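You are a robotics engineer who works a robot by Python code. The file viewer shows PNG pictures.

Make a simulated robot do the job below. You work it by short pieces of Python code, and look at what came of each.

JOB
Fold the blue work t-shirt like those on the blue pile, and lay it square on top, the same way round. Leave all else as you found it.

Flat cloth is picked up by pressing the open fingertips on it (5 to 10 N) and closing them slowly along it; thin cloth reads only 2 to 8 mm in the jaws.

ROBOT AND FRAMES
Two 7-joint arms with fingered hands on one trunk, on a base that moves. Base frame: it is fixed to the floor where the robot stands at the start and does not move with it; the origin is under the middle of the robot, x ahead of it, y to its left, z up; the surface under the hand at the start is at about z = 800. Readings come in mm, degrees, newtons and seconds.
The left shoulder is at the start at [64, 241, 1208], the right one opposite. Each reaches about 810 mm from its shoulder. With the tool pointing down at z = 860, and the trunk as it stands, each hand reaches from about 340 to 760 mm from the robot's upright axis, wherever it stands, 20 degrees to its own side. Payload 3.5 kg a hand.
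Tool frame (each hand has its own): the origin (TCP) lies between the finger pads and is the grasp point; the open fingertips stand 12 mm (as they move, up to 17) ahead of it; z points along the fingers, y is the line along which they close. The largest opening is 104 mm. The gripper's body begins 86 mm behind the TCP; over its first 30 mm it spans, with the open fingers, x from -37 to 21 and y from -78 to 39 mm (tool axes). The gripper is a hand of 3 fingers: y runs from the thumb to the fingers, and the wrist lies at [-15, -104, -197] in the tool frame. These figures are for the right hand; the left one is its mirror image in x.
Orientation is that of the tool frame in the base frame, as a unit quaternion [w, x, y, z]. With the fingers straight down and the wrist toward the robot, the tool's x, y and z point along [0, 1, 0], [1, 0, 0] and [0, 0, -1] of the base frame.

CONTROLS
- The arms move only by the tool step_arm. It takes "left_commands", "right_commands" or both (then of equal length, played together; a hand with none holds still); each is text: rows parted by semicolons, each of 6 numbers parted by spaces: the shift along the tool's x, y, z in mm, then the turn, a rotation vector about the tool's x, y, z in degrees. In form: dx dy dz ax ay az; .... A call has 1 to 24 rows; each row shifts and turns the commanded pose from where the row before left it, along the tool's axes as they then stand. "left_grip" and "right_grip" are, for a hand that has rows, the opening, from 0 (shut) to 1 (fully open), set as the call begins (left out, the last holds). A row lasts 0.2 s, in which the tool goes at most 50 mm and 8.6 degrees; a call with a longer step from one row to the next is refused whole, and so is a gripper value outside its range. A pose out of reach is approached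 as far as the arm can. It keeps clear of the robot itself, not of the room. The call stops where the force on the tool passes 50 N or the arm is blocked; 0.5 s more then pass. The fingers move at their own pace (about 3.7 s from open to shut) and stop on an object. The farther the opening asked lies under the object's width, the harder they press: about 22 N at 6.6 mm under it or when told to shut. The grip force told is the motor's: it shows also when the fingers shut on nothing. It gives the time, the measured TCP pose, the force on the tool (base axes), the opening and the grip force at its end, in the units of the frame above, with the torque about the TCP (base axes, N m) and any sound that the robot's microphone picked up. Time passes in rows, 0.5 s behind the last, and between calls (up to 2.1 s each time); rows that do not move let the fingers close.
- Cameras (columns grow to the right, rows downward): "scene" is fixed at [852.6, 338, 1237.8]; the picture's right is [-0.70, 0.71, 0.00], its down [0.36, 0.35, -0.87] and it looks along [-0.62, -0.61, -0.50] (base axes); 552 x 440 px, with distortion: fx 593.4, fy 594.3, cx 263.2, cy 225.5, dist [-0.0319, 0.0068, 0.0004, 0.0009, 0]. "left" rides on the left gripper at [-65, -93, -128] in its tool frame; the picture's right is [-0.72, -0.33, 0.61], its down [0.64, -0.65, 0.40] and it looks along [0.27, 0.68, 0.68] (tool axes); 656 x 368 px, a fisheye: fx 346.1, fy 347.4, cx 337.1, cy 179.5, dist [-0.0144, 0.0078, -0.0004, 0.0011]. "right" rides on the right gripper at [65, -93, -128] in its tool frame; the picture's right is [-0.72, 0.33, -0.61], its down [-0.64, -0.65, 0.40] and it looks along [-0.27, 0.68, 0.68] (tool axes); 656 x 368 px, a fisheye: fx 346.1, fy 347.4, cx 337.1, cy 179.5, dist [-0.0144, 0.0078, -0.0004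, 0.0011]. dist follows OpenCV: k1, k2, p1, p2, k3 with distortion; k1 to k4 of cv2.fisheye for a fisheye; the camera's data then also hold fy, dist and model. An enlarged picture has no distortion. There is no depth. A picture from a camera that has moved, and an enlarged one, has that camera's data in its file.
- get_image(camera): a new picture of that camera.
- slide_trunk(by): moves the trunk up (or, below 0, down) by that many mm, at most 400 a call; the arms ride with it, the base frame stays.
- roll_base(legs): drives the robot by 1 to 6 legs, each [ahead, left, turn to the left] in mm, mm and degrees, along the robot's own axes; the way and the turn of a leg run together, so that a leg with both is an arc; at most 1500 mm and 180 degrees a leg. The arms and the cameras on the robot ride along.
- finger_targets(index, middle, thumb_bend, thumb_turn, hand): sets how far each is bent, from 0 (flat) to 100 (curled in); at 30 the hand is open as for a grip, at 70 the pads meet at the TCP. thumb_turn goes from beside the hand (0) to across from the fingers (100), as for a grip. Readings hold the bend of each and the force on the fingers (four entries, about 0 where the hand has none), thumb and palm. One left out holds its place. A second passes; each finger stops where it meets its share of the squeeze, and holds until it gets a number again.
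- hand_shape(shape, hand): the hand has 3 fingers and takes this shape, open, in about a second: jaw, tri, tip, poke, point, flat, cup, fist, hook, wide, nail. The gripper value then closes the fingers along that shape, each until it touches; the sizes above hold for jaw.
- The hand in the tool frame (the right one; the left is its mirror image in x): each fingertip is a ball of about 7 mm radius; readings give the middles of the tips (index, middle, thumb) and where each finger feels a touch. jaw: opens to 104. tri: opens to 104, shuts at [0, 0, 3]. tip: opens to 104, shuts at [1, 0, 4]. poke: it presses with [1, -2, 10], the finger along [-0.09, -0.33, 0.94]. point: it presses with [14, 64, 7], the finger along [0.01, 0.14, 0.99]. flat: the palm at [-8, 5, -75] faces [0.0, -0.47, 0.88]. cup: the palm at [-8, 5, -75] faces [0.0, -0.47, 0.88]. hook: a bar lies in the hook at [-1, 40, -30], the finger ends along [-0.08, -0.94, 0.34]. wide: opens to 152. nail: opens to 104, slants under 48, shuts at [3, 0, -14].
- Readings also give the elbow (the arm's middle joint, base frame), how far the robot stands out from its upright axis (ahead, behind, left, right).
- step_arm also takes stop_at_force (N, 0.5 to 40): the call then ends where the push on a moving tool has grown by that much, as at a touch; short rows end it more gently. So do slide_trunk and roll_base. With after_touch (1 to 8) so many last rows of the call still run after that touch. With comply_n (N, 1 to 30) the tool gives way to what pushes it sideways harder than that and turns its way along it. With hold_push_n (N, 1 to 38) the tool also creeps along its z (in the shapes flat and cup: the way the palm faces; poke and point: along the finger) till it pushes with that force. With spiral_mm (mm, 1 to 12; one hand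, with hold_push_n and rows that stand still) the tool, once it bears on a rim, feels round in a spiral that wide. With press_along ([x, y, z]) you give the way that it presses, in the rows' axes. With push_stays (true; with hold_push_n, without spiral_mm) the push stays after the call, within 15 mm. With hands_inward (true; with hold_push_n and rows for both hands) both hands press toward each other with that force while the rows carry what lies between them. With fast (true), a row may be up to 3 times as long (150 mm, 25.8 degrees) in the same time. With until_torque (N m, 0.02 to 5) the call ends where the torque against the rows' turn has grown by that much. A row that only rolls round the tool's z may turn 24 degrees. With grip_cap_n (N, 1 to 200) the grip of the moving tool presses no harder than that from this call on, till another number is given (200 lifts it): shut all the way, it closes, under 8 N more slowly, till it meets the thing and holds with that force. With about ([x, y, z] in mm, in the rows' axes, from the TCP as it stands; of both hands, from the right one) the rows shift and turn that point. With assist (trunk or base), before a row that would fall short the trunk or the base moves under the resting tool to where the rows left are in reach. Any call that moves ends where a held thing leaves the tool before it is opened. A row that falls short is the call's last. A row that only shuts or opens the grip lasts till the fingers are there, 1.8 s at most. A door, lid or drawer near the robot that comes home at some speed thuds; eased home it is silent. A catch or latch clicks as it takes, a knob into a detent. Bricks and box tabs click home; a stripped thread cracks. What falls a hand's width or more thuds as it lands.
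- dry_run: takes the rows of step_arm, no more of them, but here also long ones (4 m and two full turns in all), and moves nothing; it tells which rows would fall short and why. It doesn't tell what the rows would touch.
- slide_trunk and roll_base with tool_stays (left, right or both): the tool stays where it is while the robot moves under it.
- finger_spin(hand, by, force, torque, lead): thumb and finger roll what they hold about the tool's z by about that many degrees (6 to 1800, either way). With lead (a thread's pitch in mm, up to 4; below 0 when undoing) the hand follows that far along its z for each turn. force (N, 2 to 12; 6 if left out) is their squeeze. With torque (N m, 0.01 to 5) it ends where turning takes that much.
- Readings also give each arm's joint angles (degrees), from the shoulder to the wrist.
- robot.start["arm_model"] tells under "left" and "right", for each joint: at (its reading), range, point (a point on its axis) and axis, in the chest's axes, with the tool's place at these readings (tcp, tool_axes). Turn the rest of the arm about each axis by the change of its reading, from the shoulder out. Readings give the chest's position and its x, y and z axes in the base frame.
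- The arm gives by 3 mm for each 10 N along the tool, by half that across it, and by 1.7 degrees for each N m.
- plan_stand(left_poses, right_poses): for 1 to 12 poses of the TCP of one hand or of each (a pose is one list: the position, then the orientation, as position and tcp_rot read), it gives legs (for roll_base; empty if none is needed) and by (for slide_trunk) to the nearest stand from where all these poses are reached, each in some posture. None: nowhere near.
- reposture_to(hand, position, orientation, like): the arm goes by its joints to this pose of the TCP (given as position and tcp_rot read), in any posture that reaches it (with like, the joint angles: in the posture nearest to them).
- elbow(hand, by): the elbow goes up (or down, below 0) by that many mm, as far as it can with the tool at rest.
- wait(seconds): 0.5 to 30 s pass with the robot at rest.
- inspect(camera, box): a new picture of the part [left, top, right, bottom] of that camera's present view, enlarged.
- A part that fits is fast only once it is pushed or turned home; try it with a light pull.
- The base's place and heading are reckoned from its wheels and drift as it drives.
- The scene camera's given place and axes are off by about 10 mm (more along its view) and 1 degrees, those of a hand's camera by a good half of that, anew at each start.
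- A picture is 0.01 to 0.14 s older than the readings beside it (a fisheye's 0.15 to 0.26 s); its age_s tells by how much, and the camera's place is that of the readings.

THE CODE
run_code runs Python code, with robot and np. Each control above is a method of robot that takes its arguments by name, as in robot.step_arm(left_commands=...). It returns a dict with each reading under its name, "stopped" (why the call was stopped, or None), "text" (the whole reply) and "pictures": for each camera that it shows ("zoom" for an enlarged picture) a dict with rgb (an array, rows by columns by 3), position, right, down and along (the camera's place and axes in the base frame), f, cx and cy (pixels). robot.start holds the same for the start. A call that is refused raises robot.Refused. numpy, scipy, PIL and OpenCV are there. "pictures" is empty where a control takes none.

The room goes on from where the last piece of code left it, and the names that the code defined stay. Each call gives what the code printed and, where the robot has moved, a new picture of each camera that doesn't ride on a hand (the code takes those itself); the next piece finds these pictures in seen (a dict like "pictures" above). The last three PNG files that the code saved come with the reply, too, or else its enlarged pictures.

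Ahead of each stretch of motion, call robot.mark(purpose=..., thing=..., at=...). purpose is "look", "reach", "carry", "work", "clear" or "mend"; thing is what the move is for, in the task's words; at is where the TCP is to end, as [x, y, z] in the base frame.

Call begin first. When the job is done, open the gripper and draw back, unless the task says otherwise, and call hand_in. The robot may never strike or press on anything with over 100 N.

Request:
begin()

```text
The code runs in /workdir/runs/start0.
t: 0.0
left_position: [471.2, 127.2, 975.0]
left_tcp_rot: [0.0, 0.707, 0.708, 0.0]
left_contact_force: [0.0, 0.0, 0.0]
left_ft_torque: [0.0, 0.0, 0.0]
left_grip_width: 103.7
left_finger_force: 0.1
left_shape: jaw
left_bend: [30.0, 30.0, 30.0, 97.0]
left_finger forces: [0.0, 0.1, 0.1, 0.0, 0.1, 0.1]
left_fingertips: [[-6.6, 58.1, 2.4], [10.8, 59.5, 4.3], [0.7, -58.8, 1.8]]
left_joint angles: [69.1, 37.3, -66.3, 124.9, 37.9, -98.0, 72.4]
left_elbow: [296.0, 403.0, 1098.0]
right_position: [443.6, -265.3, 943.1]
right_tcp_rot: [0.0, 0.707, 0.707, 0.0]
right_contact_force: [0.0, 0.0, 0.0]
right_ft_torque: [0.0, 0.0, 0.0]
right_grip_width: 103.7
right_finger_force: 0.2
right_shape: jaw
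right_bend: [30.0, 30.0, 30.0, 97.0]
right_finger forces: [0.1, 0.0, 0.0, 0.0, 0.0, 0.0]
right_fingertips: [[5.5, 58.4, 3.1], [-10.6, 58.7, 4.1], [-0.1, -58.9, 2.4]]
right_joint angles: [22.7, 38.4, -12.6, 132.8, 29.3, -98.1, 33.6]
right_elbow: [156.0, -423.0, 984.0]
trunk travel left (down, up): [-305.0, 449.0]
robot x, y, heading: [3.6, 2.2, 0.2]
stands out: [550.0, 240.0, 470.0, 500.0]
chest position: [44.5, -0.0, 1210.6]
chest axes: [[0.9923, 0.0, -0.1237], [0.0, 1.0, 0.0], [0.1237, 0.0, 0.9923]]
at 0 s; pictures: scene
```

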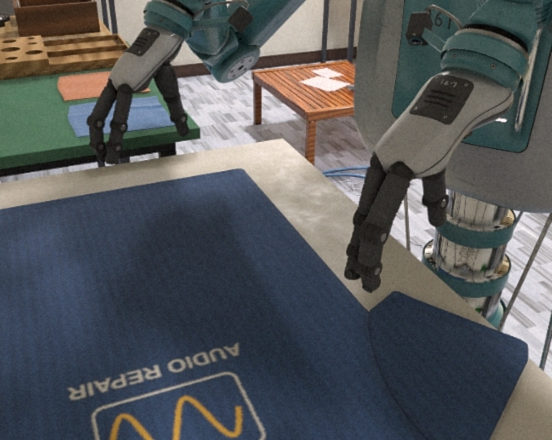

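```python
from PIL import Image
import cv2, json
print(robot.start.keys())
print(robot.start['arm_model'])
def save(p,name,scale=1):
    im=Image.fromarray(p['rgb'])
    if scale!=1: im=im.resize((int(im.width*scale),int(im.height*scale)),Image.LANCZOS)
    im.save(name)
P={}
for c in ['left','right','scene']:
    r=robot.get_image(camera=c)
    p=r['pictures'][c]; P[c]=p
    print(c,{k:v for k,v in p.items() if k!='rgb'})
    save(p,f'{c}0.png',2)
```

```text
dict_keys(['stopped', 'text', 't', 'left_position', 'left_tcp_rot', 'left_contact_force', 'left_ft_torque', 'left_grip_width', 'left_finger_force', 'left_shape', 'left_bend', 'left_finger forces', 'left_fingertips', 'left_joint angles', 'left_elbow', 'right_position', 'right_tcp_rot', 'right_contact_force', 'right_ft_torque', 'right_grip_width', 'right_finger_force', 'right_shape', 'right_bend', 'right_finger forces', 'right_fingertips', 'right_joint angles', 'right_elbow', 'trunk travel left (down, up)', 'robot x, y, heading', 'stands out', 'chest position', 'chest axes', 'pictures', 'arm_model'])
{'left': {'at': [69.12, 37.35, -66.25, 124.9, 37.87, -98.03, 72.43], 'range': [[-66.0, 170.0], [-23.0, 147.0], [-147.0, 147.0], [2.0, 144.0], [-164.0, 164.0], [-115.0, 115.0], [-172.0, 172.0]], 'point': [[20.0, 173.5, 0.0], [20.0, 240.5, 0.0], [87.2, 295.4, -25.6], [263.0, 402.6, -80.3], [302.0, 320.8, -56.6], [324.4, 142.1, 1.8], [362.7, 142.2, -37.7]], 'axis': [[0.0, -1.0, 0.0], [0.3564, 0.0, 0.9344], [-0.7428, -0.6067, 0.2833], [-0.0979, -0.3202, -0.9423], [-0.1183, 0.9439, -0.3084], [-0.6838, -0.3027, -0.6639], [-0.6964, -0.0008, 0.7176]], 'slides': [False, False, False, False, False, False, False], 'tcp': [452.5, 127.2, -180.9], 'tool_axes': [[-0.0011, 1.0, 0.0001], [0.9922, 0.0011, 0.1243], [0.1243, 0.0002, -0.9922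]]}, 'right': {'at': [22.67, 38.4, -12.58, 132.77, 29.31, -98.12, 33.56], 'range': [[-66.0, 170.0], [-23.0, 147.0], [-147.0, 147.0], [2.0, 144.0], [-164.0, 164.0], [-115.0, 115.0], [-172.0, 172.0]], 'point': [[20.0, -173.5, 0.0], [20.0, -240.5, 0.0], [47.3, -296.7, -65.4], [138.5, -422.9, -210.9], [207.5, -384.0, -161.1], [301.0, -280.4, -33.2], [339.3, -280.4, -72.7]], 'axis': [[0.0, -1.0, 0.0], [-0.9228, 0.0, -0.3853], [0.302, -0.6211, -0.7232], [-0.0326, -0.7649, 0.6433], [0.4944, 0.547, 0.6755], [0.3967, -0.8335, 0.3846], [0.6958, -0.0002, -0.7182]], 'slides': [False, False, False, False, False, False, False], 'tcp': [429.1, -265.4, -216.0], 'tool_axes': [[0.0004, 1.0, 0.0001], [0.9923, -0.0004, 0.1235], [0.1235, 0.0, -0.9923]]}}
left {'position': array([ 379.3,   62.6, 1104.3]), 'right': array([-0.3255, -0.7186, -0.6146]), 'down': array([-0.6524,  0.6412, -0.4041]), 'along': array([ 0.6844,  0.2695, -0.6775]), 'f': 346.1, 'cx': 337.1, 'cy': 179.5, 'fy': 347.4, 'dist': array([-0.0144,  0.0078, -0.0004,  0.0011]), 'model': 'fisheye', 'age_s': 0.242}
right {'position': array([ 351.5, -200.7, 1072.9]), 'right': array([ 0.325 , -0.7203,  0.6127]), 'down': array([-0.6535, -0.6395, -0.4051]), 'along': array([ 0.6836, -0.2688, -0.6785]), 'f': 346.1, 'cx': 337.1, 'cy': 179.5, 'fy': 347.4, 'dist': array([-0.0144,  0.0078, -0.0004,  0.0011]), 'model': 'fisheye', 'age_s': 0.2}
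scene {'position': array([ 852.6,  338. , 1237.8]), 'right': array([-0.7017,  0.7124,  0.    ]), 'down': array([ 0.3564,  0.3511, -0.8658]), 'along': array([-0.6168, -0.6076, -0.5003]), 'f': 593.4, 'cx': 263.2, 'cy': 225.5, 'fy': 594.3, 'dist': array([-0.0319,  0.0068,  0.0004,  0.0009,  0.    ]), 'model': 'radial', 'age_s': 0.072}
at 0 s; pictures: left0.png, right0.png, scene0.png
```

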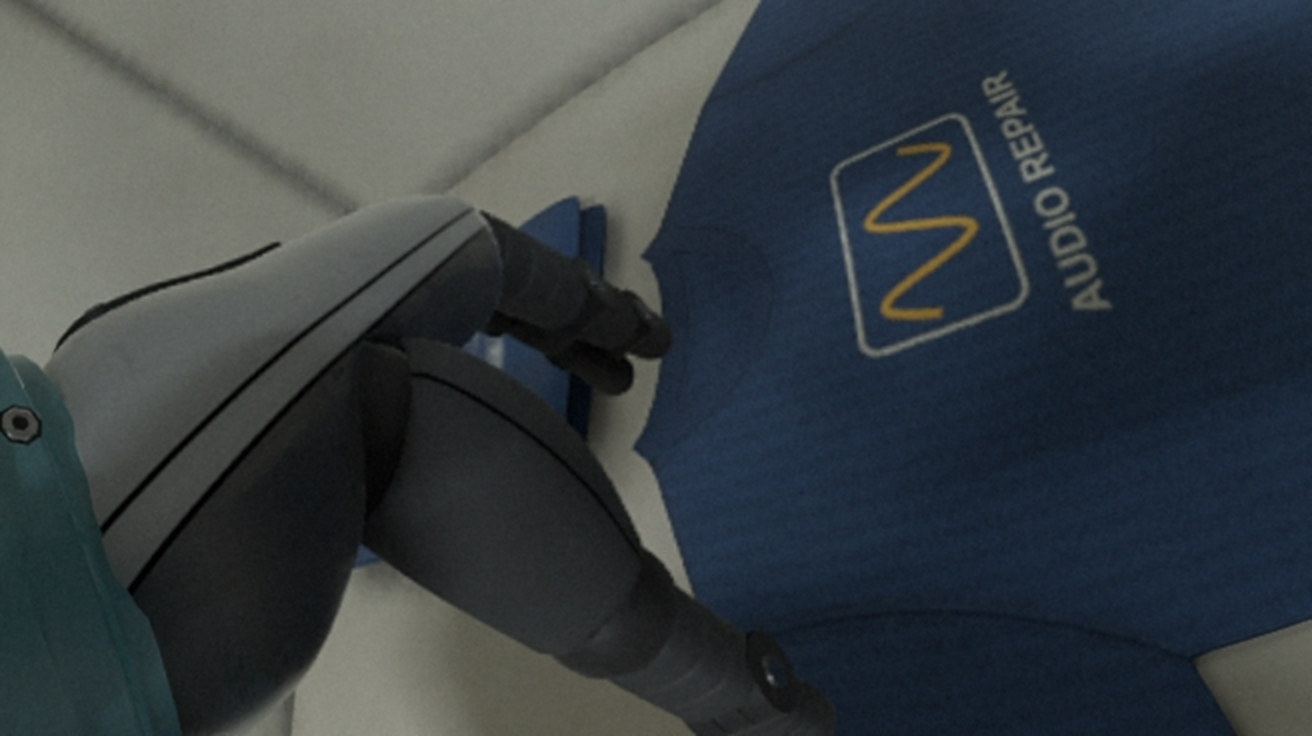

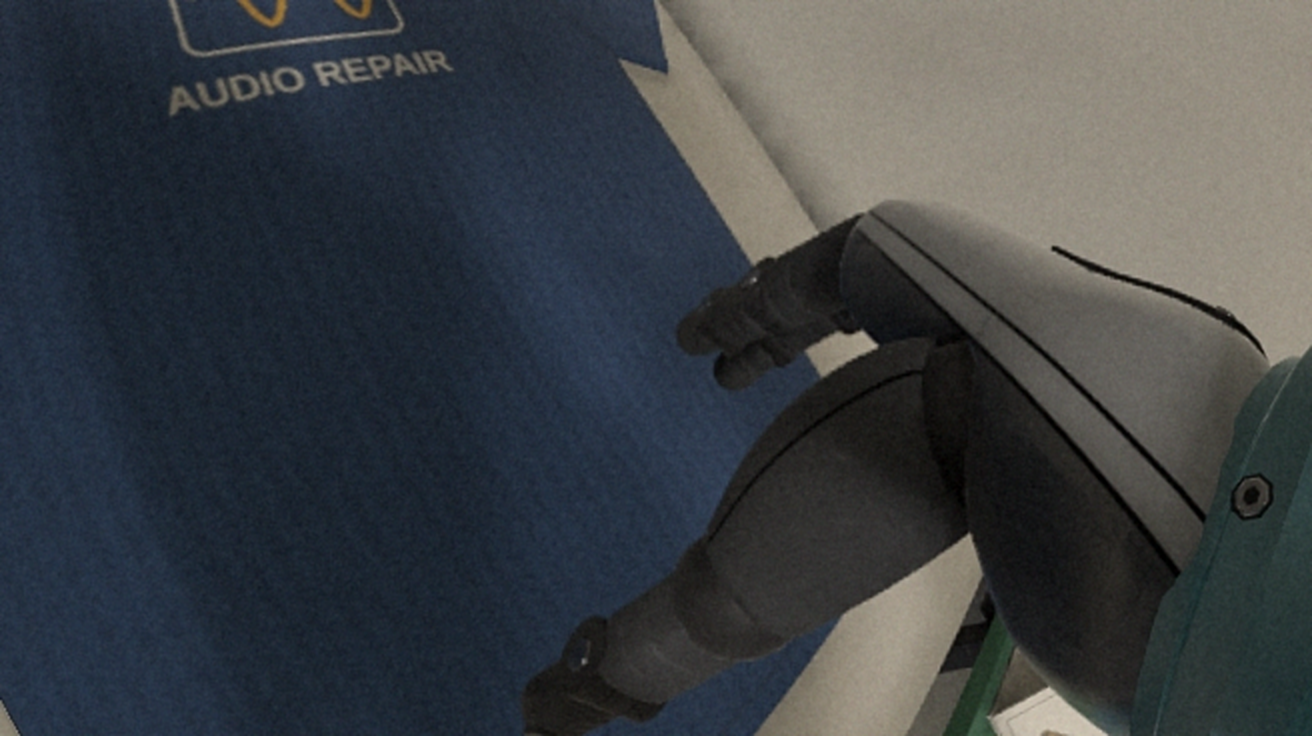

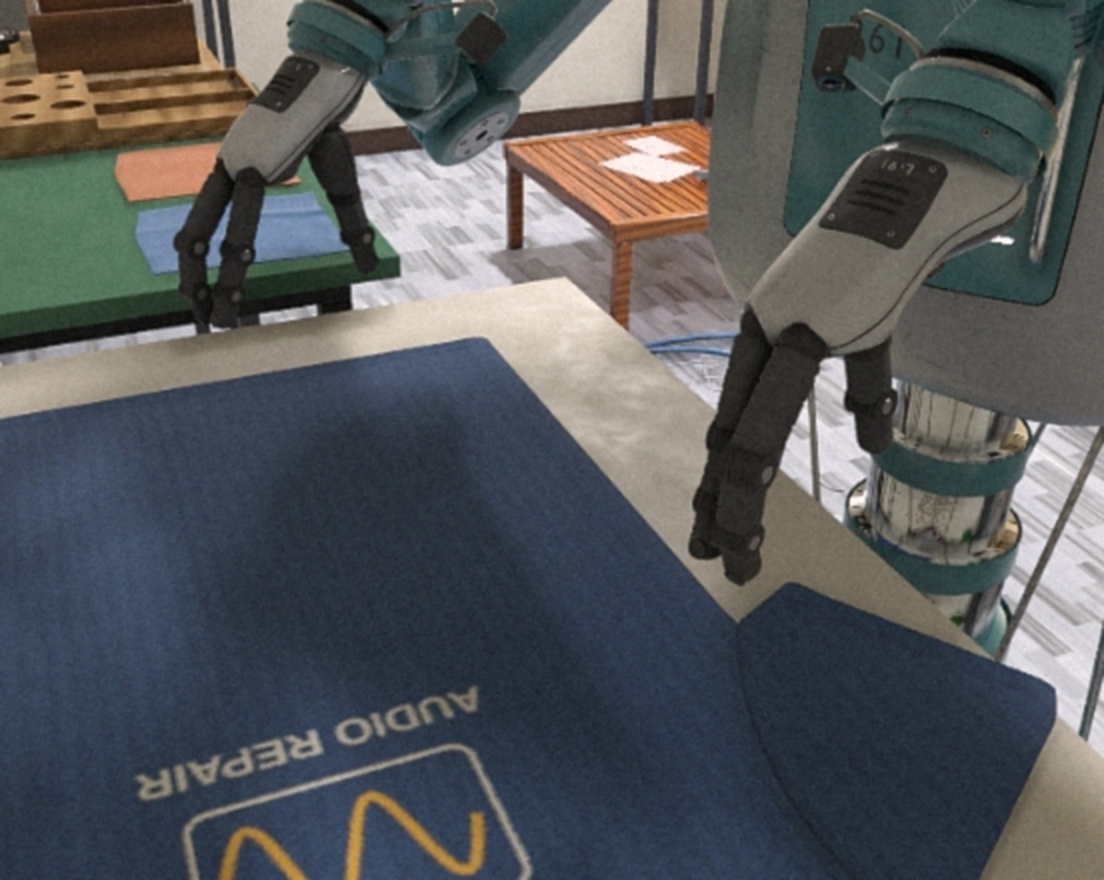

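```python
from PIL import ImageDraw
from scipy.spatial.transform import Rotation as Rot
def proj(p,X):
    X=np.asarray(X,float); d=X-p['position']
    x=d@p['right']; y=d@p['down']; z=d@p['along']
    fy=p.get('fy',p['f']); dist=p.get('dist',None); model=p.get('model',None)
    if model=='fisheye':
        r=np.hypot(x,y)+1e-9; th=np.arctan2(r,z)
        k=dist; td=th*(1+k[0]*th**2+k[1]*th**4+k[2]*th**6+k[3]*th**8)
        u=p['cx']+p['f']*td*x/r; v=p['cy']+fy*td*y/r
        ok=th<1.5
    else:
        ok=z>1; z=np.where(ok,z,1)
        a=x/z;b=y/z
        if dist is not None and model=='radial':
            r2=a*a+b*b;k1,k2,p1,p2,k3=dist
            s=1+k1*r2+k2*r2**2+k3*r2**3
            a,b=a*s+2*p1*a*b+p2*(r2+2*a*a), b*s+p1*(r2+2*b*b)+2*p2*a*b
            ok=ok&(r2<1.5)
        u=p['cx']+p['f']*a; v=p['cy']+fy*b
    return u,v,ok
def ray(p,u,v):
    fy=p.get('fy',p['f']); model=p.get('model',None)
    K=np.array([[p['f'],0,p['cx']],[0,fy,p['cy']],[0,0,1]])
    if model=='fisheye':
        a=(u-p['cx'])/p['f'];b=(v-p['cy'])/fy; td=np.hypot(a,b)+1e-12; th=td;k=p['dist']
        for _ in range(20): th=td/(1+k[0]*th**2+k[1]*th**4+k[2]*th**6+k[3]*th**8)
        d=np.array([np.sin(th)*a/td,np.sin(th)*b/td,np.cos(th)])
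    elif model=='radial':
        q=cv2.undistortPoints(np.array([[[u,v]]],float),K,np.array(p['dist']))[0,0]; d=np.array([q[0],q[1],1])
    else: d=np.array([(u-p['cx'])/p['f'],(v-p['cy'])/fy,1])
    w=d[0]*p['right']+d[1]*p['down']+d[2]*p['along']; return w/np.linalg.norm(w)
def hit(p,u,v,z=800):
    w=ray(p,u,v); t=(z-p['position'][2])/w[2]; return p['position']+t*w
def ortho(p,x0=150,x1=1150,y0=-600,y1=900,z=800,s=1.0,gain=1.0,grid=100,name=None):
    # image: up = +x, left = +y
    xs=np.arange(x1,x0,-1/s); ys=np.arange(y1,y0,-1/s)
    Y,X=np.meshgrid(ys,xs); pts=np.stack([X,Y,np.full_like(X,z)],-1)
    u,v,ok=proj(p,pts); u=np.where(ok,u,-10); v=np.where(ok,v,-10)
    im=cv2.remap(p['rgb'],u.astype(np.float32),v.astype(np.float32),cv2.INTER_CUBIC)
    im=np.clip(255*(im/255.)**(1/gain),0,255).astype(np.uint8)
    I=Image.fromarray(im); 
    if grid:
        D=ImageDraw.Draw(I,'RGBA')
        for gx in range(int(np.ceil(x0/grid))*grid,int(x1)+1,grid):
            D.line([(0,(x1-gx)*s),(I.width,(x1-gx)*s)],fill=(255,255,0,70)); D.text((2,(x1-gx)*s),str(gx),fill=(255,60,60,255))
        for gy in range(int(np.ceil(y0/grid))*grid,int(y1)+1,grid):
            D.line([((y1-gy)*s,0),((y1-gy)*s,I.height)],fill=(255,255,0,70)); D.text(((y1-gy)*s+2,2),str(gy),fill=(255,60,60,255))
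    if name: I.save(name)
    return I
for c in P: ortho(P[c],gain=1.5,name=f'o_{c}.png')
```

```text
at 0 s; pictures: o_left.png, o_right.png, o_scene.png
```

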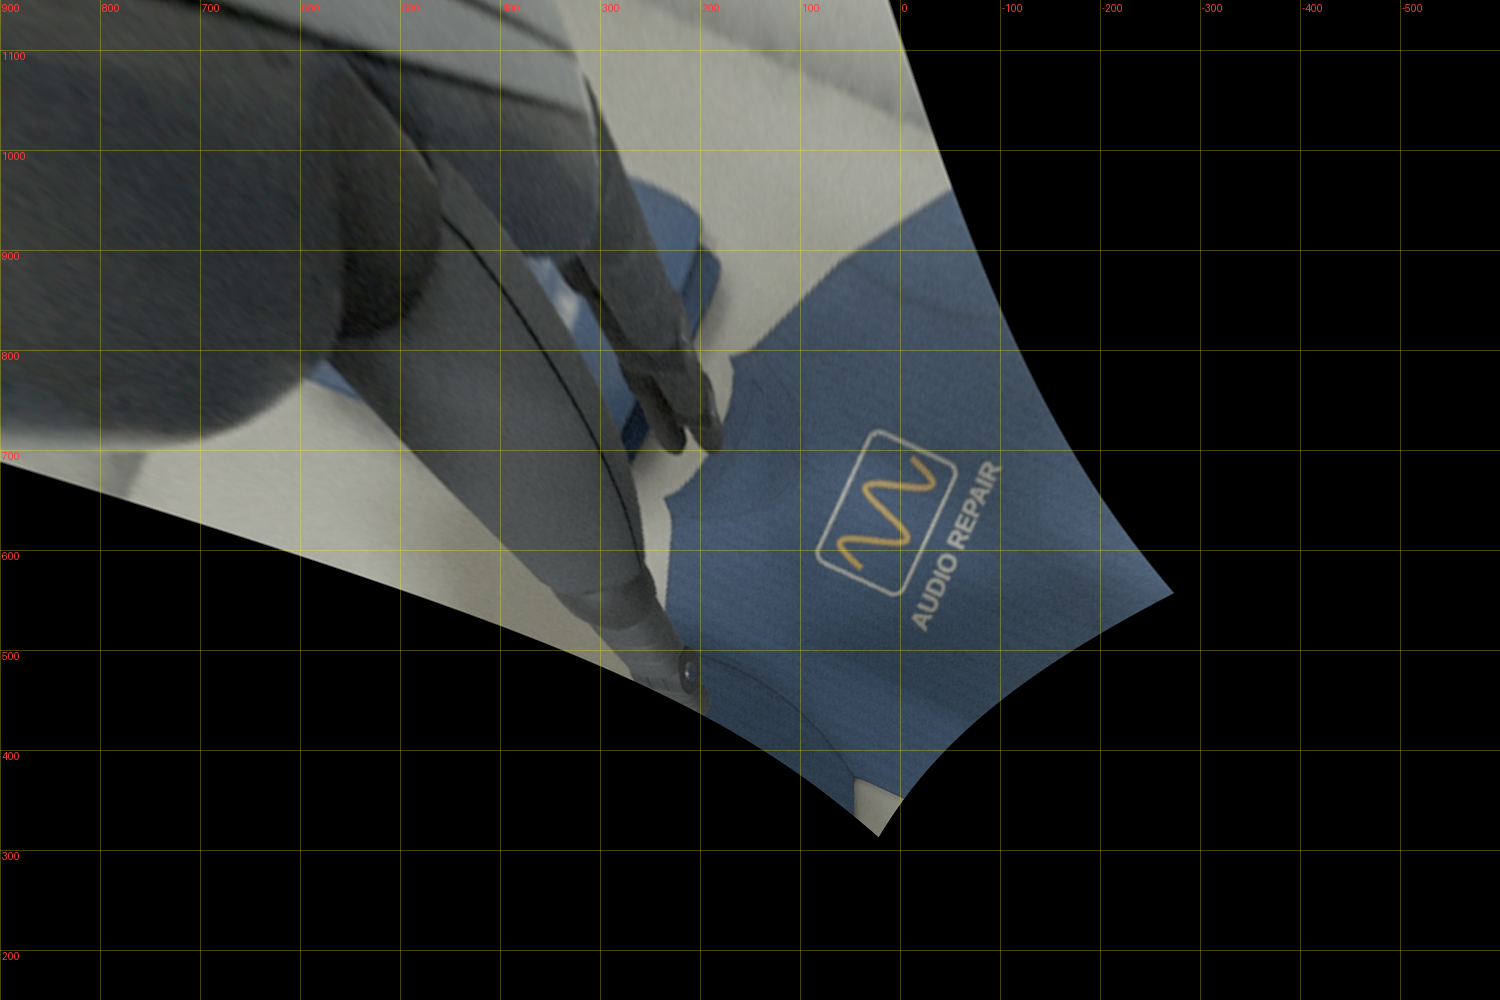

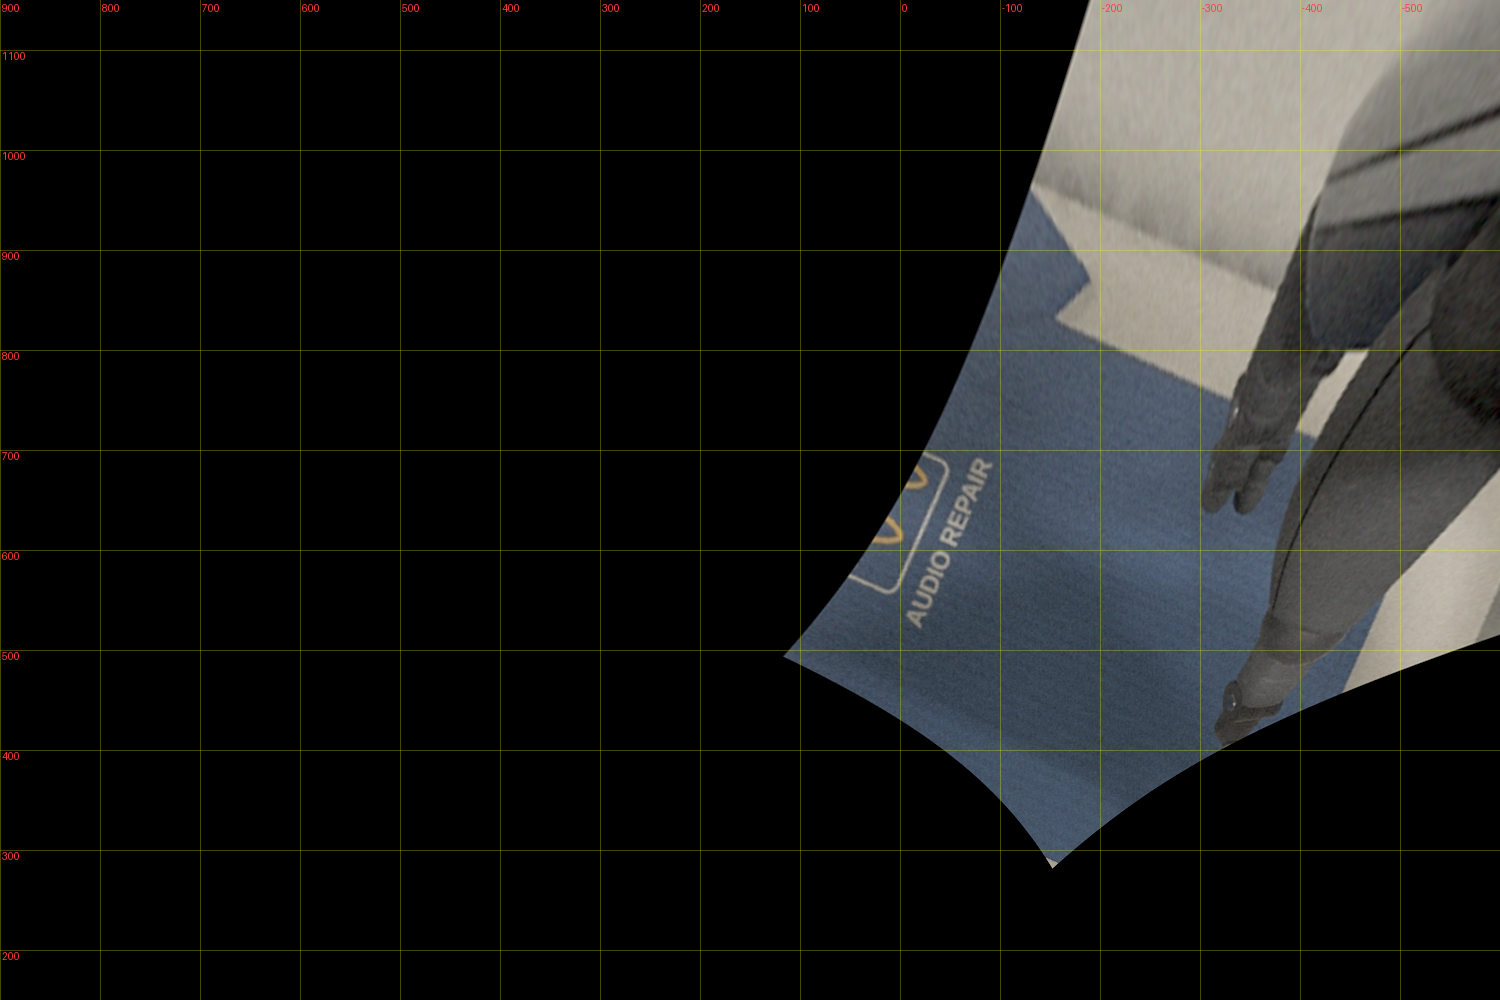

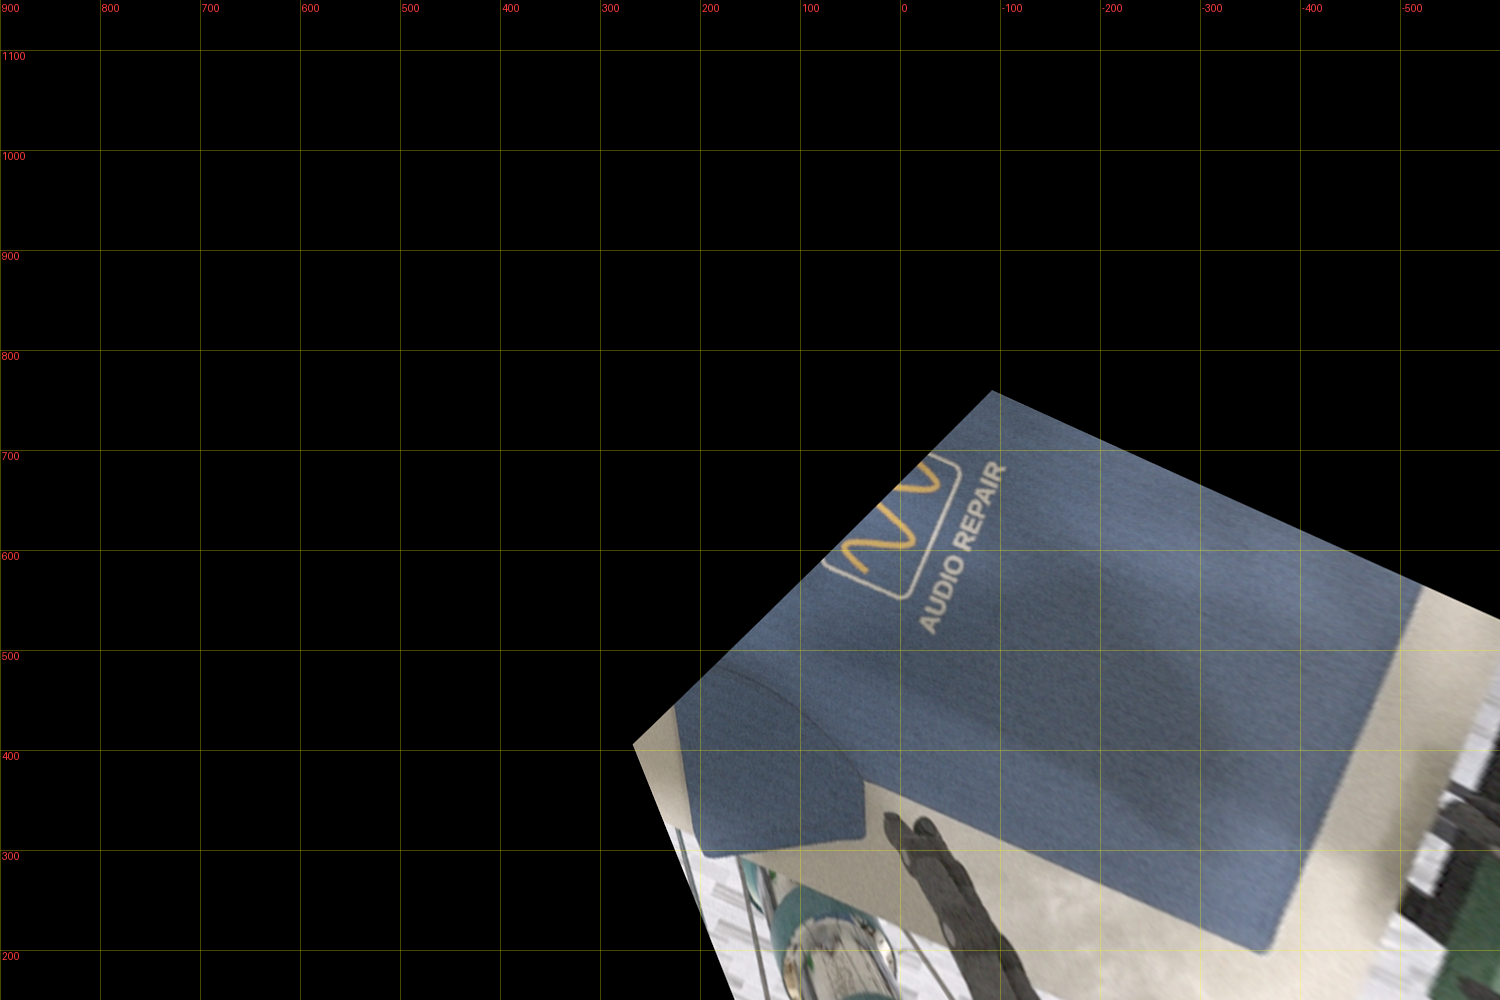

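```python
def zoom(cam,box,name,gain=1.5):
    r=robot.inspect(camera=cam,box=box); p=r['pictures']['zoom']
    im=np.clip(255*(p['rgb']/255.)**(1/gain),0,255).astype(np.uint8)
    Image.fromarray(im).save(name); return p
z1=zoom('left',[160,80,420,300],'z1.png',1.7)
z2=zoom('left',[220,90,320,240],'z2.png',1.7)
z3=zoom('scene',[0,0,276,200],'z3.png',1.0)
print(z1['rgb'].shape,{k:v for k,v in z1.items() if k!='rgb'})
```

```text
(656, 656, 3) {'position': array([ 379.3,   62.6, 1104.3]), 'right': array([-0.3255, -0.7186, -0.6146]), 'down': array([-0.6524,  0.6412, -0.4041]), 'along': array([ 0.6844,  0.2695, -0.6775]), 'f': 774.0, 'cx': 458.0, 'cy': 298.8, 'age_s': 0.242}
at 0 s; pictures: z1.png, z2.png, z3.png
```

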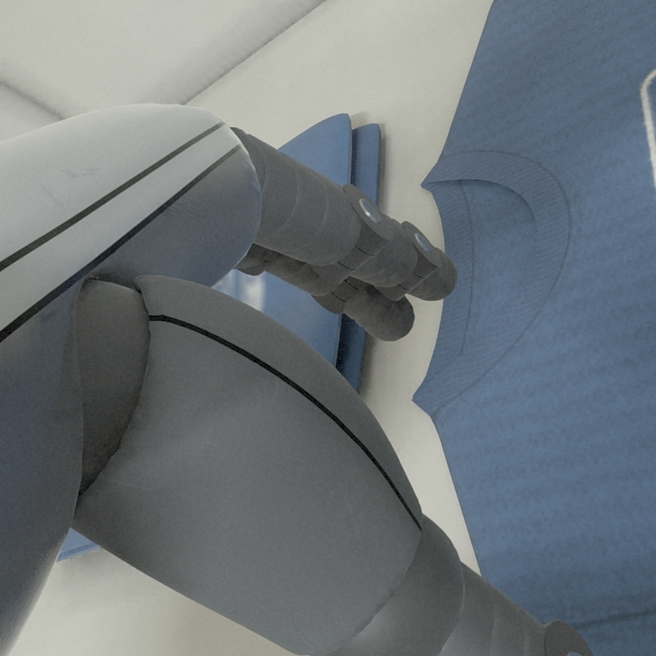

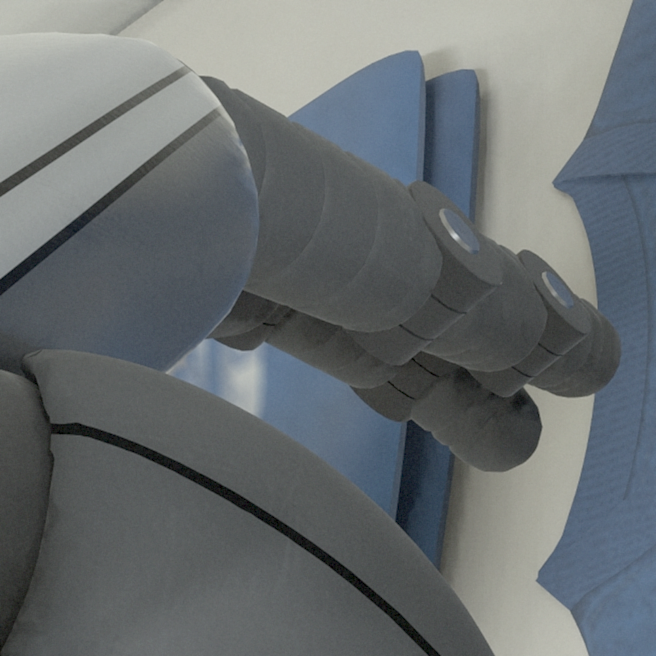

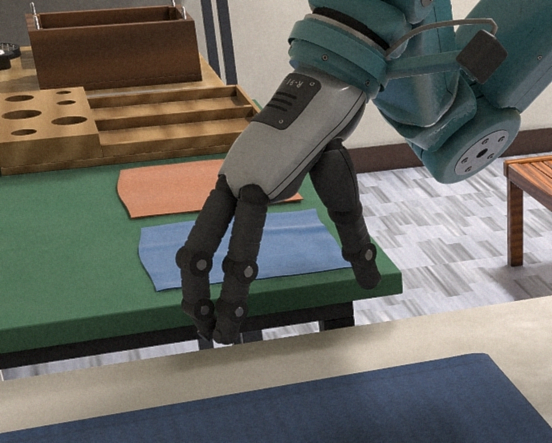

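```python
from scipy.spatial.transform import Slerp
S=dict(robot.start)
def upd(r):
    S.update({k:v for k,v in r.items() if k!='pictures'}); return r
def q2R(q): return Rot.from_quat([q[1],q[2],q[3],q[0]]).as_matrix()
def R2q(R): q=Rot.from_matrix(R).as_quat(); return [float(q[3]),float(q[0]),float(q[1]),float(q[2])]
def pose(h): return np.array(S[h+'_position'],float), q2R(S[h+'_tcp_rot'])
R0=np.array([[0,1,0],[1,0,0],[0,0,-1]],float)
def Rz(a): return Rot.from_euler('z',a,degrees=True).as_matrix()
def ori(yaw,pitch=0,roll=0):
    # yaw: heading of tool y; pitch>0: fingers point forward (toward tool y); roll>0: fingers point toward tool x
    return Rz(yaw)@R0@Rot.from_euler('x',-pitch,degrees=True).as_matrix()@Rot.from_euler('y',roll,degrees=True).as_matrix()
def rows_of(start,poses):
    p,R=start; out=[]
    for q,Q in poses:
        d=R.T@(np.array(q)-p); a=np.degrees(Rot.from_matrix(R.T@Q).as_rotvec())
        out.append(list(d)+list(a)); p,R=np.array(q,float),Q
    return out
def txt(rows): return '; '.join(' '.join(f'{x:.3f}' for x in r) for r in rows)
def line(a,b,n=None,step=40,ang=7.5,ease=False):
    if n is None:
        n=max(1,int(np.ceil(max(np.linalg.norm(np.array(b[0])-a[0])/step,np.degrees(Rot.from_matrix(a[1].T@b[1]).magnitude())/ang))))
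    sl=Slerp([0,1],Rot.from_matrix([a[1],b[1]]))
    ts=np.arange(1,n+1)/n
    return [(np.array(a[0])*(1-t)+np.array(b[0])*t,sl(t).as_matrix()) for t in ts]
def camat(h,p,R):
    m=1 if h=='left' else -1
    base=P[h]; p0=np.array(robot.start[h+'_position']); Rs=q2R(robot.start[h+'_tcp_rot'])
    c={k:v for k,v in base.items()}
    T=R@Rs.T
    c['position']=np.array(p)+T@(base['position']-p0)
    for k in ['right','down','along']: c[k]=T@base[k]
    return c
def show(r,keys=('position','contact_force','grip_width','finger_force')):
    print('t',r['t'],'stopped',r['stopped'])
    for h in ['left','right']:
        print(' ',h,*[f"{k}={r.get(h+'_'+k)}" for k in keys])
pile=np.array([[700,270,830],[900,190,830],[1000,480,830],[760,590,830]])
for tgt,yaw,pitch in [((640,380,1070),25,0),((620,330,1080),25,0),((620,330,1080),30,5)]:
    c=camat('left',tgt,ori(yaw,pitch)); u,v,ok=proj(c,pile); print(tgt,yaw,np.round(u),np.round(v))
    rows=rows_of(pose('left'),line(pose('left'),(np.array(tgt),ori(yaw,pitch))))
    print(robot.dry_run(left_commands=txt(rows))['text'])
```

```text
(640, 380, 1070) 25 [566. 569. 381. 328.] [223.  63.  91. 242.]
every row is in reach
left fingertips at the last pose, as now bent (base frame): [[695.0, 399.0, 1067.0], [689.0, 415.0, 1066.0], [586.0, 355.0, 1068.0]]
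(620, 330, 1080) 25 [521. 533. 360. 308.] [222.  70.  98. 238.]
every row is in reach
left fingertips at the last pose, as now bent (base frame): [[675.0, 349.0, 1077.0], [669.0, 365.0, 1076.0], [567.0, 305.0, 1078.0]]
(620, 330, 1080) 30 [539. 564. 391. 327.] [240.  86. 102. 238.]
every row is in reach
left fingertips at the last pose, as now bent (base frame): [[673.0, 354.0, 1082.0], [666.0, 369.0, 1081.0], [569.0, 301.0, 1073.0]]
at 0 s; pictures: scene
```

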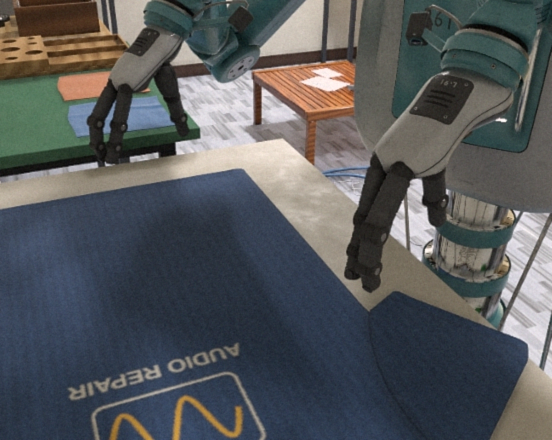

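```python
tgt=np.array([630,380,1070.])
robot.mark(purpose='look',thing='blue pile',at=tgt.tolist())
rows=rows_of(pose('left'),line(pose('left'),(tgt,ori(30)),step=40))
r=upd(robot.step_arm(left_commands=txt(rows))); show(r)
def pic(c):
    r=robot.get_image(camera=c); return r['pictures'][c]
def saveg(p,name,scale=2,gain=1.5):
    im=np.clip(255*(p['rgb']/255.)**(1/gain),0,255).astype(np.uint8)
    im=Image.fromarray(im); im=im.resize((int(im.width*scale),int(im.height*scale)),Image.LANCZOS); im.save(name)
L1=pic('left'); saveg(L1,'l1.png')
zp=zoom('left',[330,30,630,330],'z1.png',1.6)
```

```text
t 2.2 stopped None
  left position=[629.8, 379.8, 1070.6] contact_force=[0.2, -0.8, -0.5] grip_width=103.7 finger_force=0.2
  right position=[443.5, -265.4, 943.2] contact_force=[0.2, -0.1, -0.3] grip_width=103.7 finger_force=0.0
at 2 s; pictures: scene, l1.png, z1.png
```

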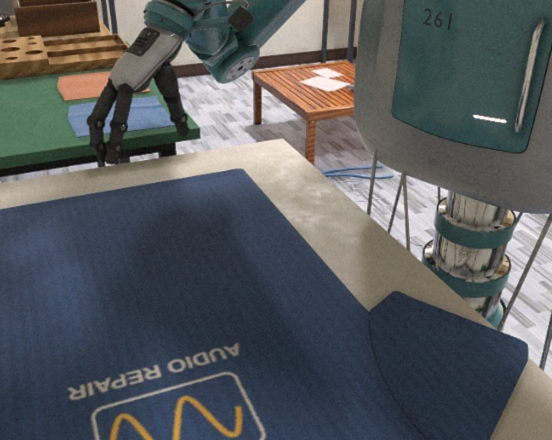

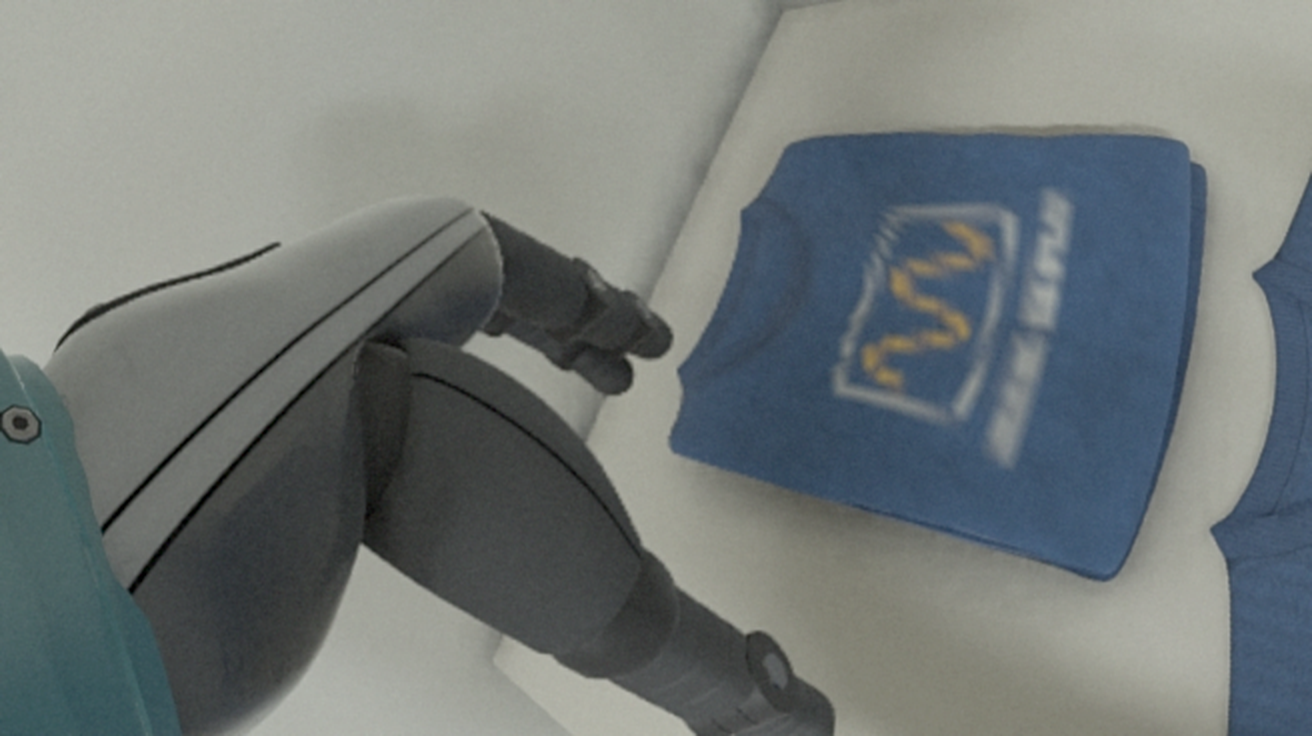

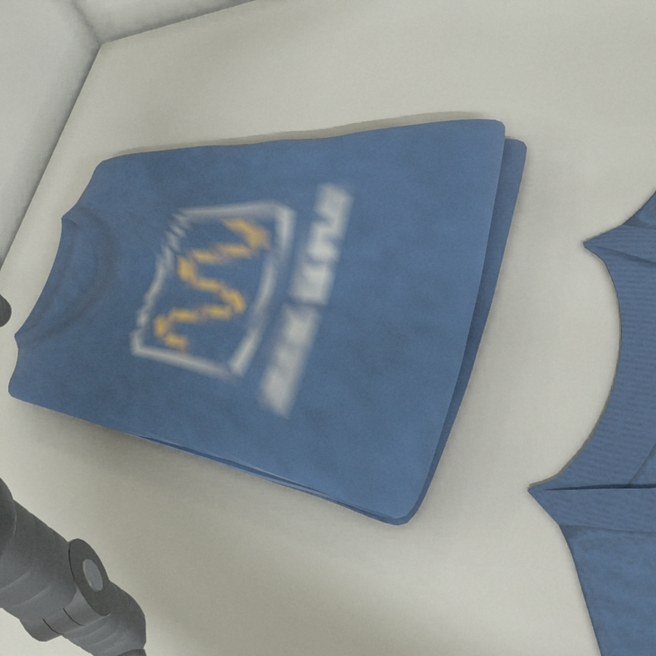

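```python
TH=-22.8
U=Rz(TH)@np.array([1,0,0.]); V=Rz(TH)@np.array([0,1,0.])
def T2B(u,v,z): return u*U+v*V+np.array([0,0,z])
def B2T(p): p=np.array(p); return np.array([p@U,p@V,p[2]])
def orthoT(p,u0=150,u1=1050,v0=-400,v1=1000,z=800,s=1.0,gain=1.5,grid=100,name=None,raw=False):
    us=np.arange(u1,u0,-1/s); vs=np.arange(v1,v0,-1/s)
    Vv,Uu=np.meshgrid(vs,us); pts=Uu[...,None]*U+Vv[...,None]*V+np.array([0,0,z])
    a,b,ok=proj(p,pts); a=np.where(ok,a,-10); b=np.where(ok,b,-10)
    im=cv2.remap(p['rgb'],a.astype(np.float32),b.astype(np.float32),cv2.INTER_CUBIC)
    im=np.clip(255*(im/255.)**(1/gain),0,255).astype(np.uint8)
    if raw: return im
    return gridim(im,u0,u1,v0,v1,s,grid,name)
def gridim(im,u0,u1,v0,v1,s,grid,name):
    I=Image.fromarray(im)
    if grid:
        D=ImageDraw.Draw(I,'RGBA')
        for g in range(int(np.ceil(u0/grid))*grid,int(u1)+1,grid):
            D.line([(0,(u1-g)*s),(I.width,(u1-g)*s)],fill=(255,255,0,70)); D.text((2,(u1-g)*s),str(g),fill=(255,60,60,255))
        for g in range(int(np.ceil(v0/grid))*grid,int(v1)+1,grid):
            D.line([((v1-g)*s,0),((v1-g)*s,I.height)],fill=(255,255,0,70)); D.text(((v1-g)*s+2,2),str(g),fill=(255,60,60,255))
    if name: I.save(name)
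    return I
SC1=pic('scene')
ims=[orthoT(p,raw=True) for p in [L1,SC1,P['left'],P['right']]]
m=np.zeros_like(ims[0])
for im in ims[::-1]:
    k=im.sum(-1)>0; m[k]=im[k]
gridim(m,150,1050,-400,1000,1,100,'mosaic.png')
orthoT(L1,400,950,400,1000,z=825,s=2,grid=50,name='pile.png')
zoom('left',[480,220,600,310],'z2.png',1.6);
```

```text
at 2 s; pictures: mosaic.png, pile.png, z2.png
```

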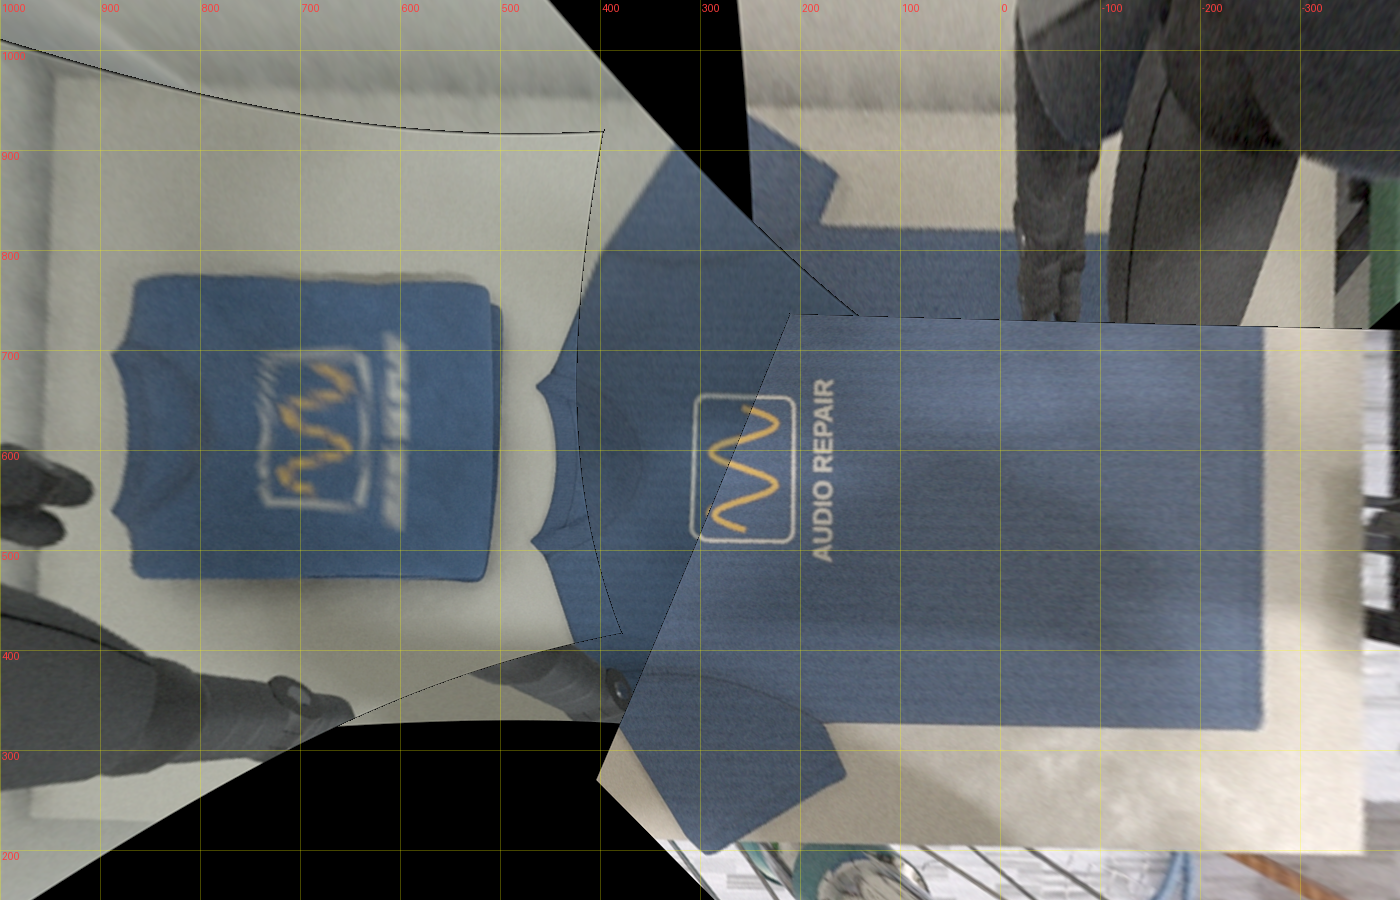

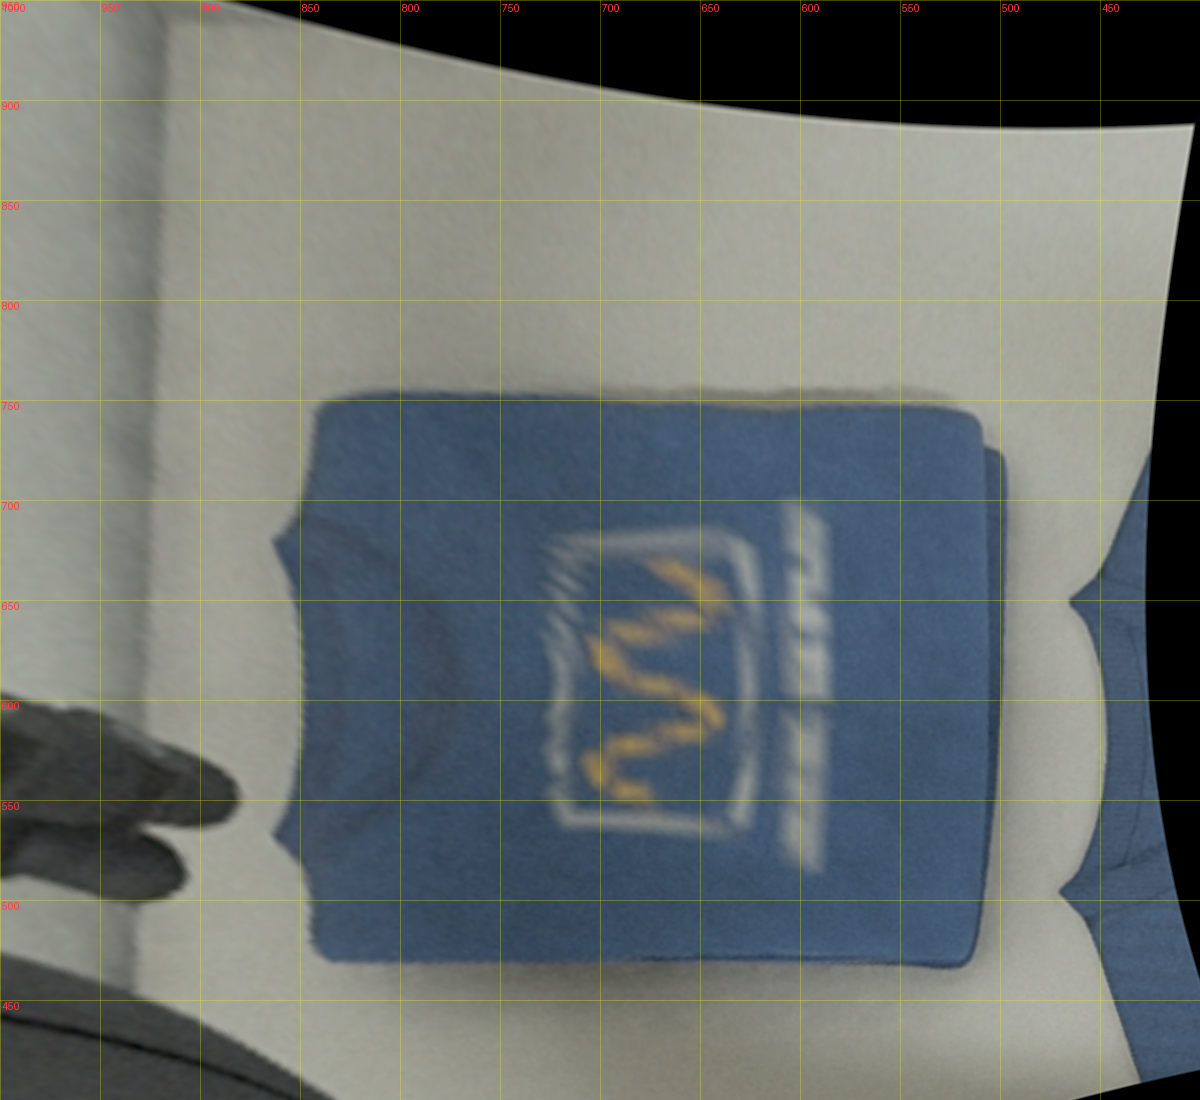

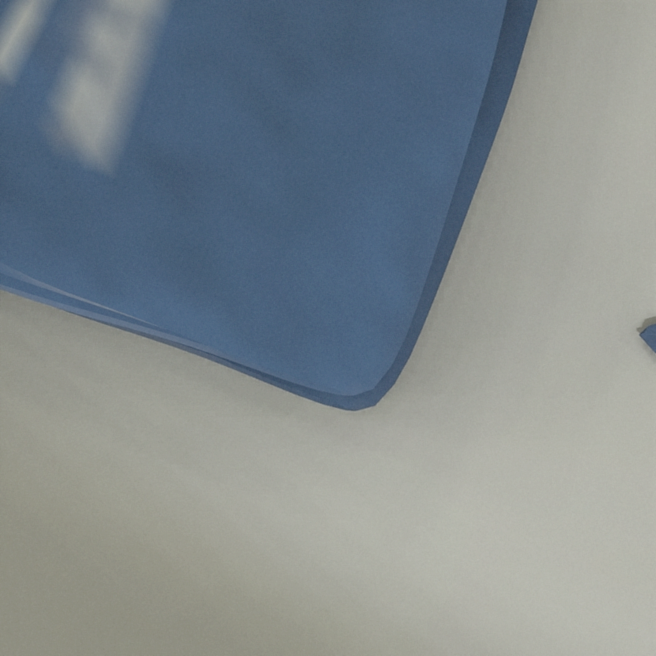

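```python
def tri(obs):
    A=np.zeros((3,3));b=np.zeros(3)
    for p,u,v in obs:
        w=ray(p,u,v);M=np.eye(3)-np.outer(w,w);A+=M;b+=M@p['position']
    X=np.linalg.solve(A,b)
    return X,[float(np.linalg.norm(np.cross(X-p['position'],ray(p,u,v)))) for p,u,v in obs]
for nm,o in [('pile far right top',[(z1,348,114),(zp,502,122)]),('pile far right low',[(z1,379,125),(zp,525,142)]),('pile near left',[(z1,58,558),(zp,10,394)]),
             ('collar far',[(z1,421,186),(zp,583,244)]),('collar near',[(z1,413,399),(zp,528,489)])]:
    X,e=tri(o); print(nm,B2T(X).round(1),np.round(e,1))
for nm,(u,v) in dict(hem_near=(243,169),armpit=(369,311),sl1=(394,291),sl2=(528,345),tabcorner=(283,139),tabedge=(470,302)).items():
    print(nm,B2T(hit(SC1,u,v)).round(1))
zoom('scene',[330,60,552,330],'z3.png',1.0)
def pz(u,v,z,yaw=0,pitch=0): return list(map(float,T2B(u,v,z)))+R2q(ori(TH+yaw,pitch))
print(robot.plan_stand(left_poses=[pz(715,405,810),pz(465,405,1060),pz(420,405,810),pz(685,405,1060)],right_poses=[pz(715,-237,810),pz(465,-237,1060),pz(420,-237,810),pz(685,-237,1060)]))
print(S['stands out'],S['robot x, y, heading'],S['chest position'])
```

```text
pile far right top [737.6 510.7 827.2] [0.6 0.6]
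pile far right low [735.3 498.9 806.9] [1. 1.]
pile near left [479.8 864.  791.2] [6.8 6.8]
collar far [663.2 464.7 799.1] [0.4 0.4]
collar near [509.3 469.9 799.1] [0.2 0.2]
hem_near [ 319.8 -254.9  800. ]
armpit [325.7 176.9 800. ]
sl1 [276.2 154.6 800. ]
sl2 [195.8 296.5 800. ]
tabcorner [ 196.4 -356.7  800. ]
tabedge [203.7 209.3 800. ]
{'stopped': None, 'text': 'legs: [[75.0, -75.0, 0.0], [0.0, 0.0, -30.0]]\nby: 0.0', 'legs': [[75.0, -75.0, 0.0], [0.0, 0.0, -30.0]], 'by': 0.0, 'pictures': {}}
[700.0, 240.0, 510.0, 500.0] [3.6, 2.2, 0.2] [44.7, 0.0, 1209.6]
at 2 s; pictures: scene, z3.png
```

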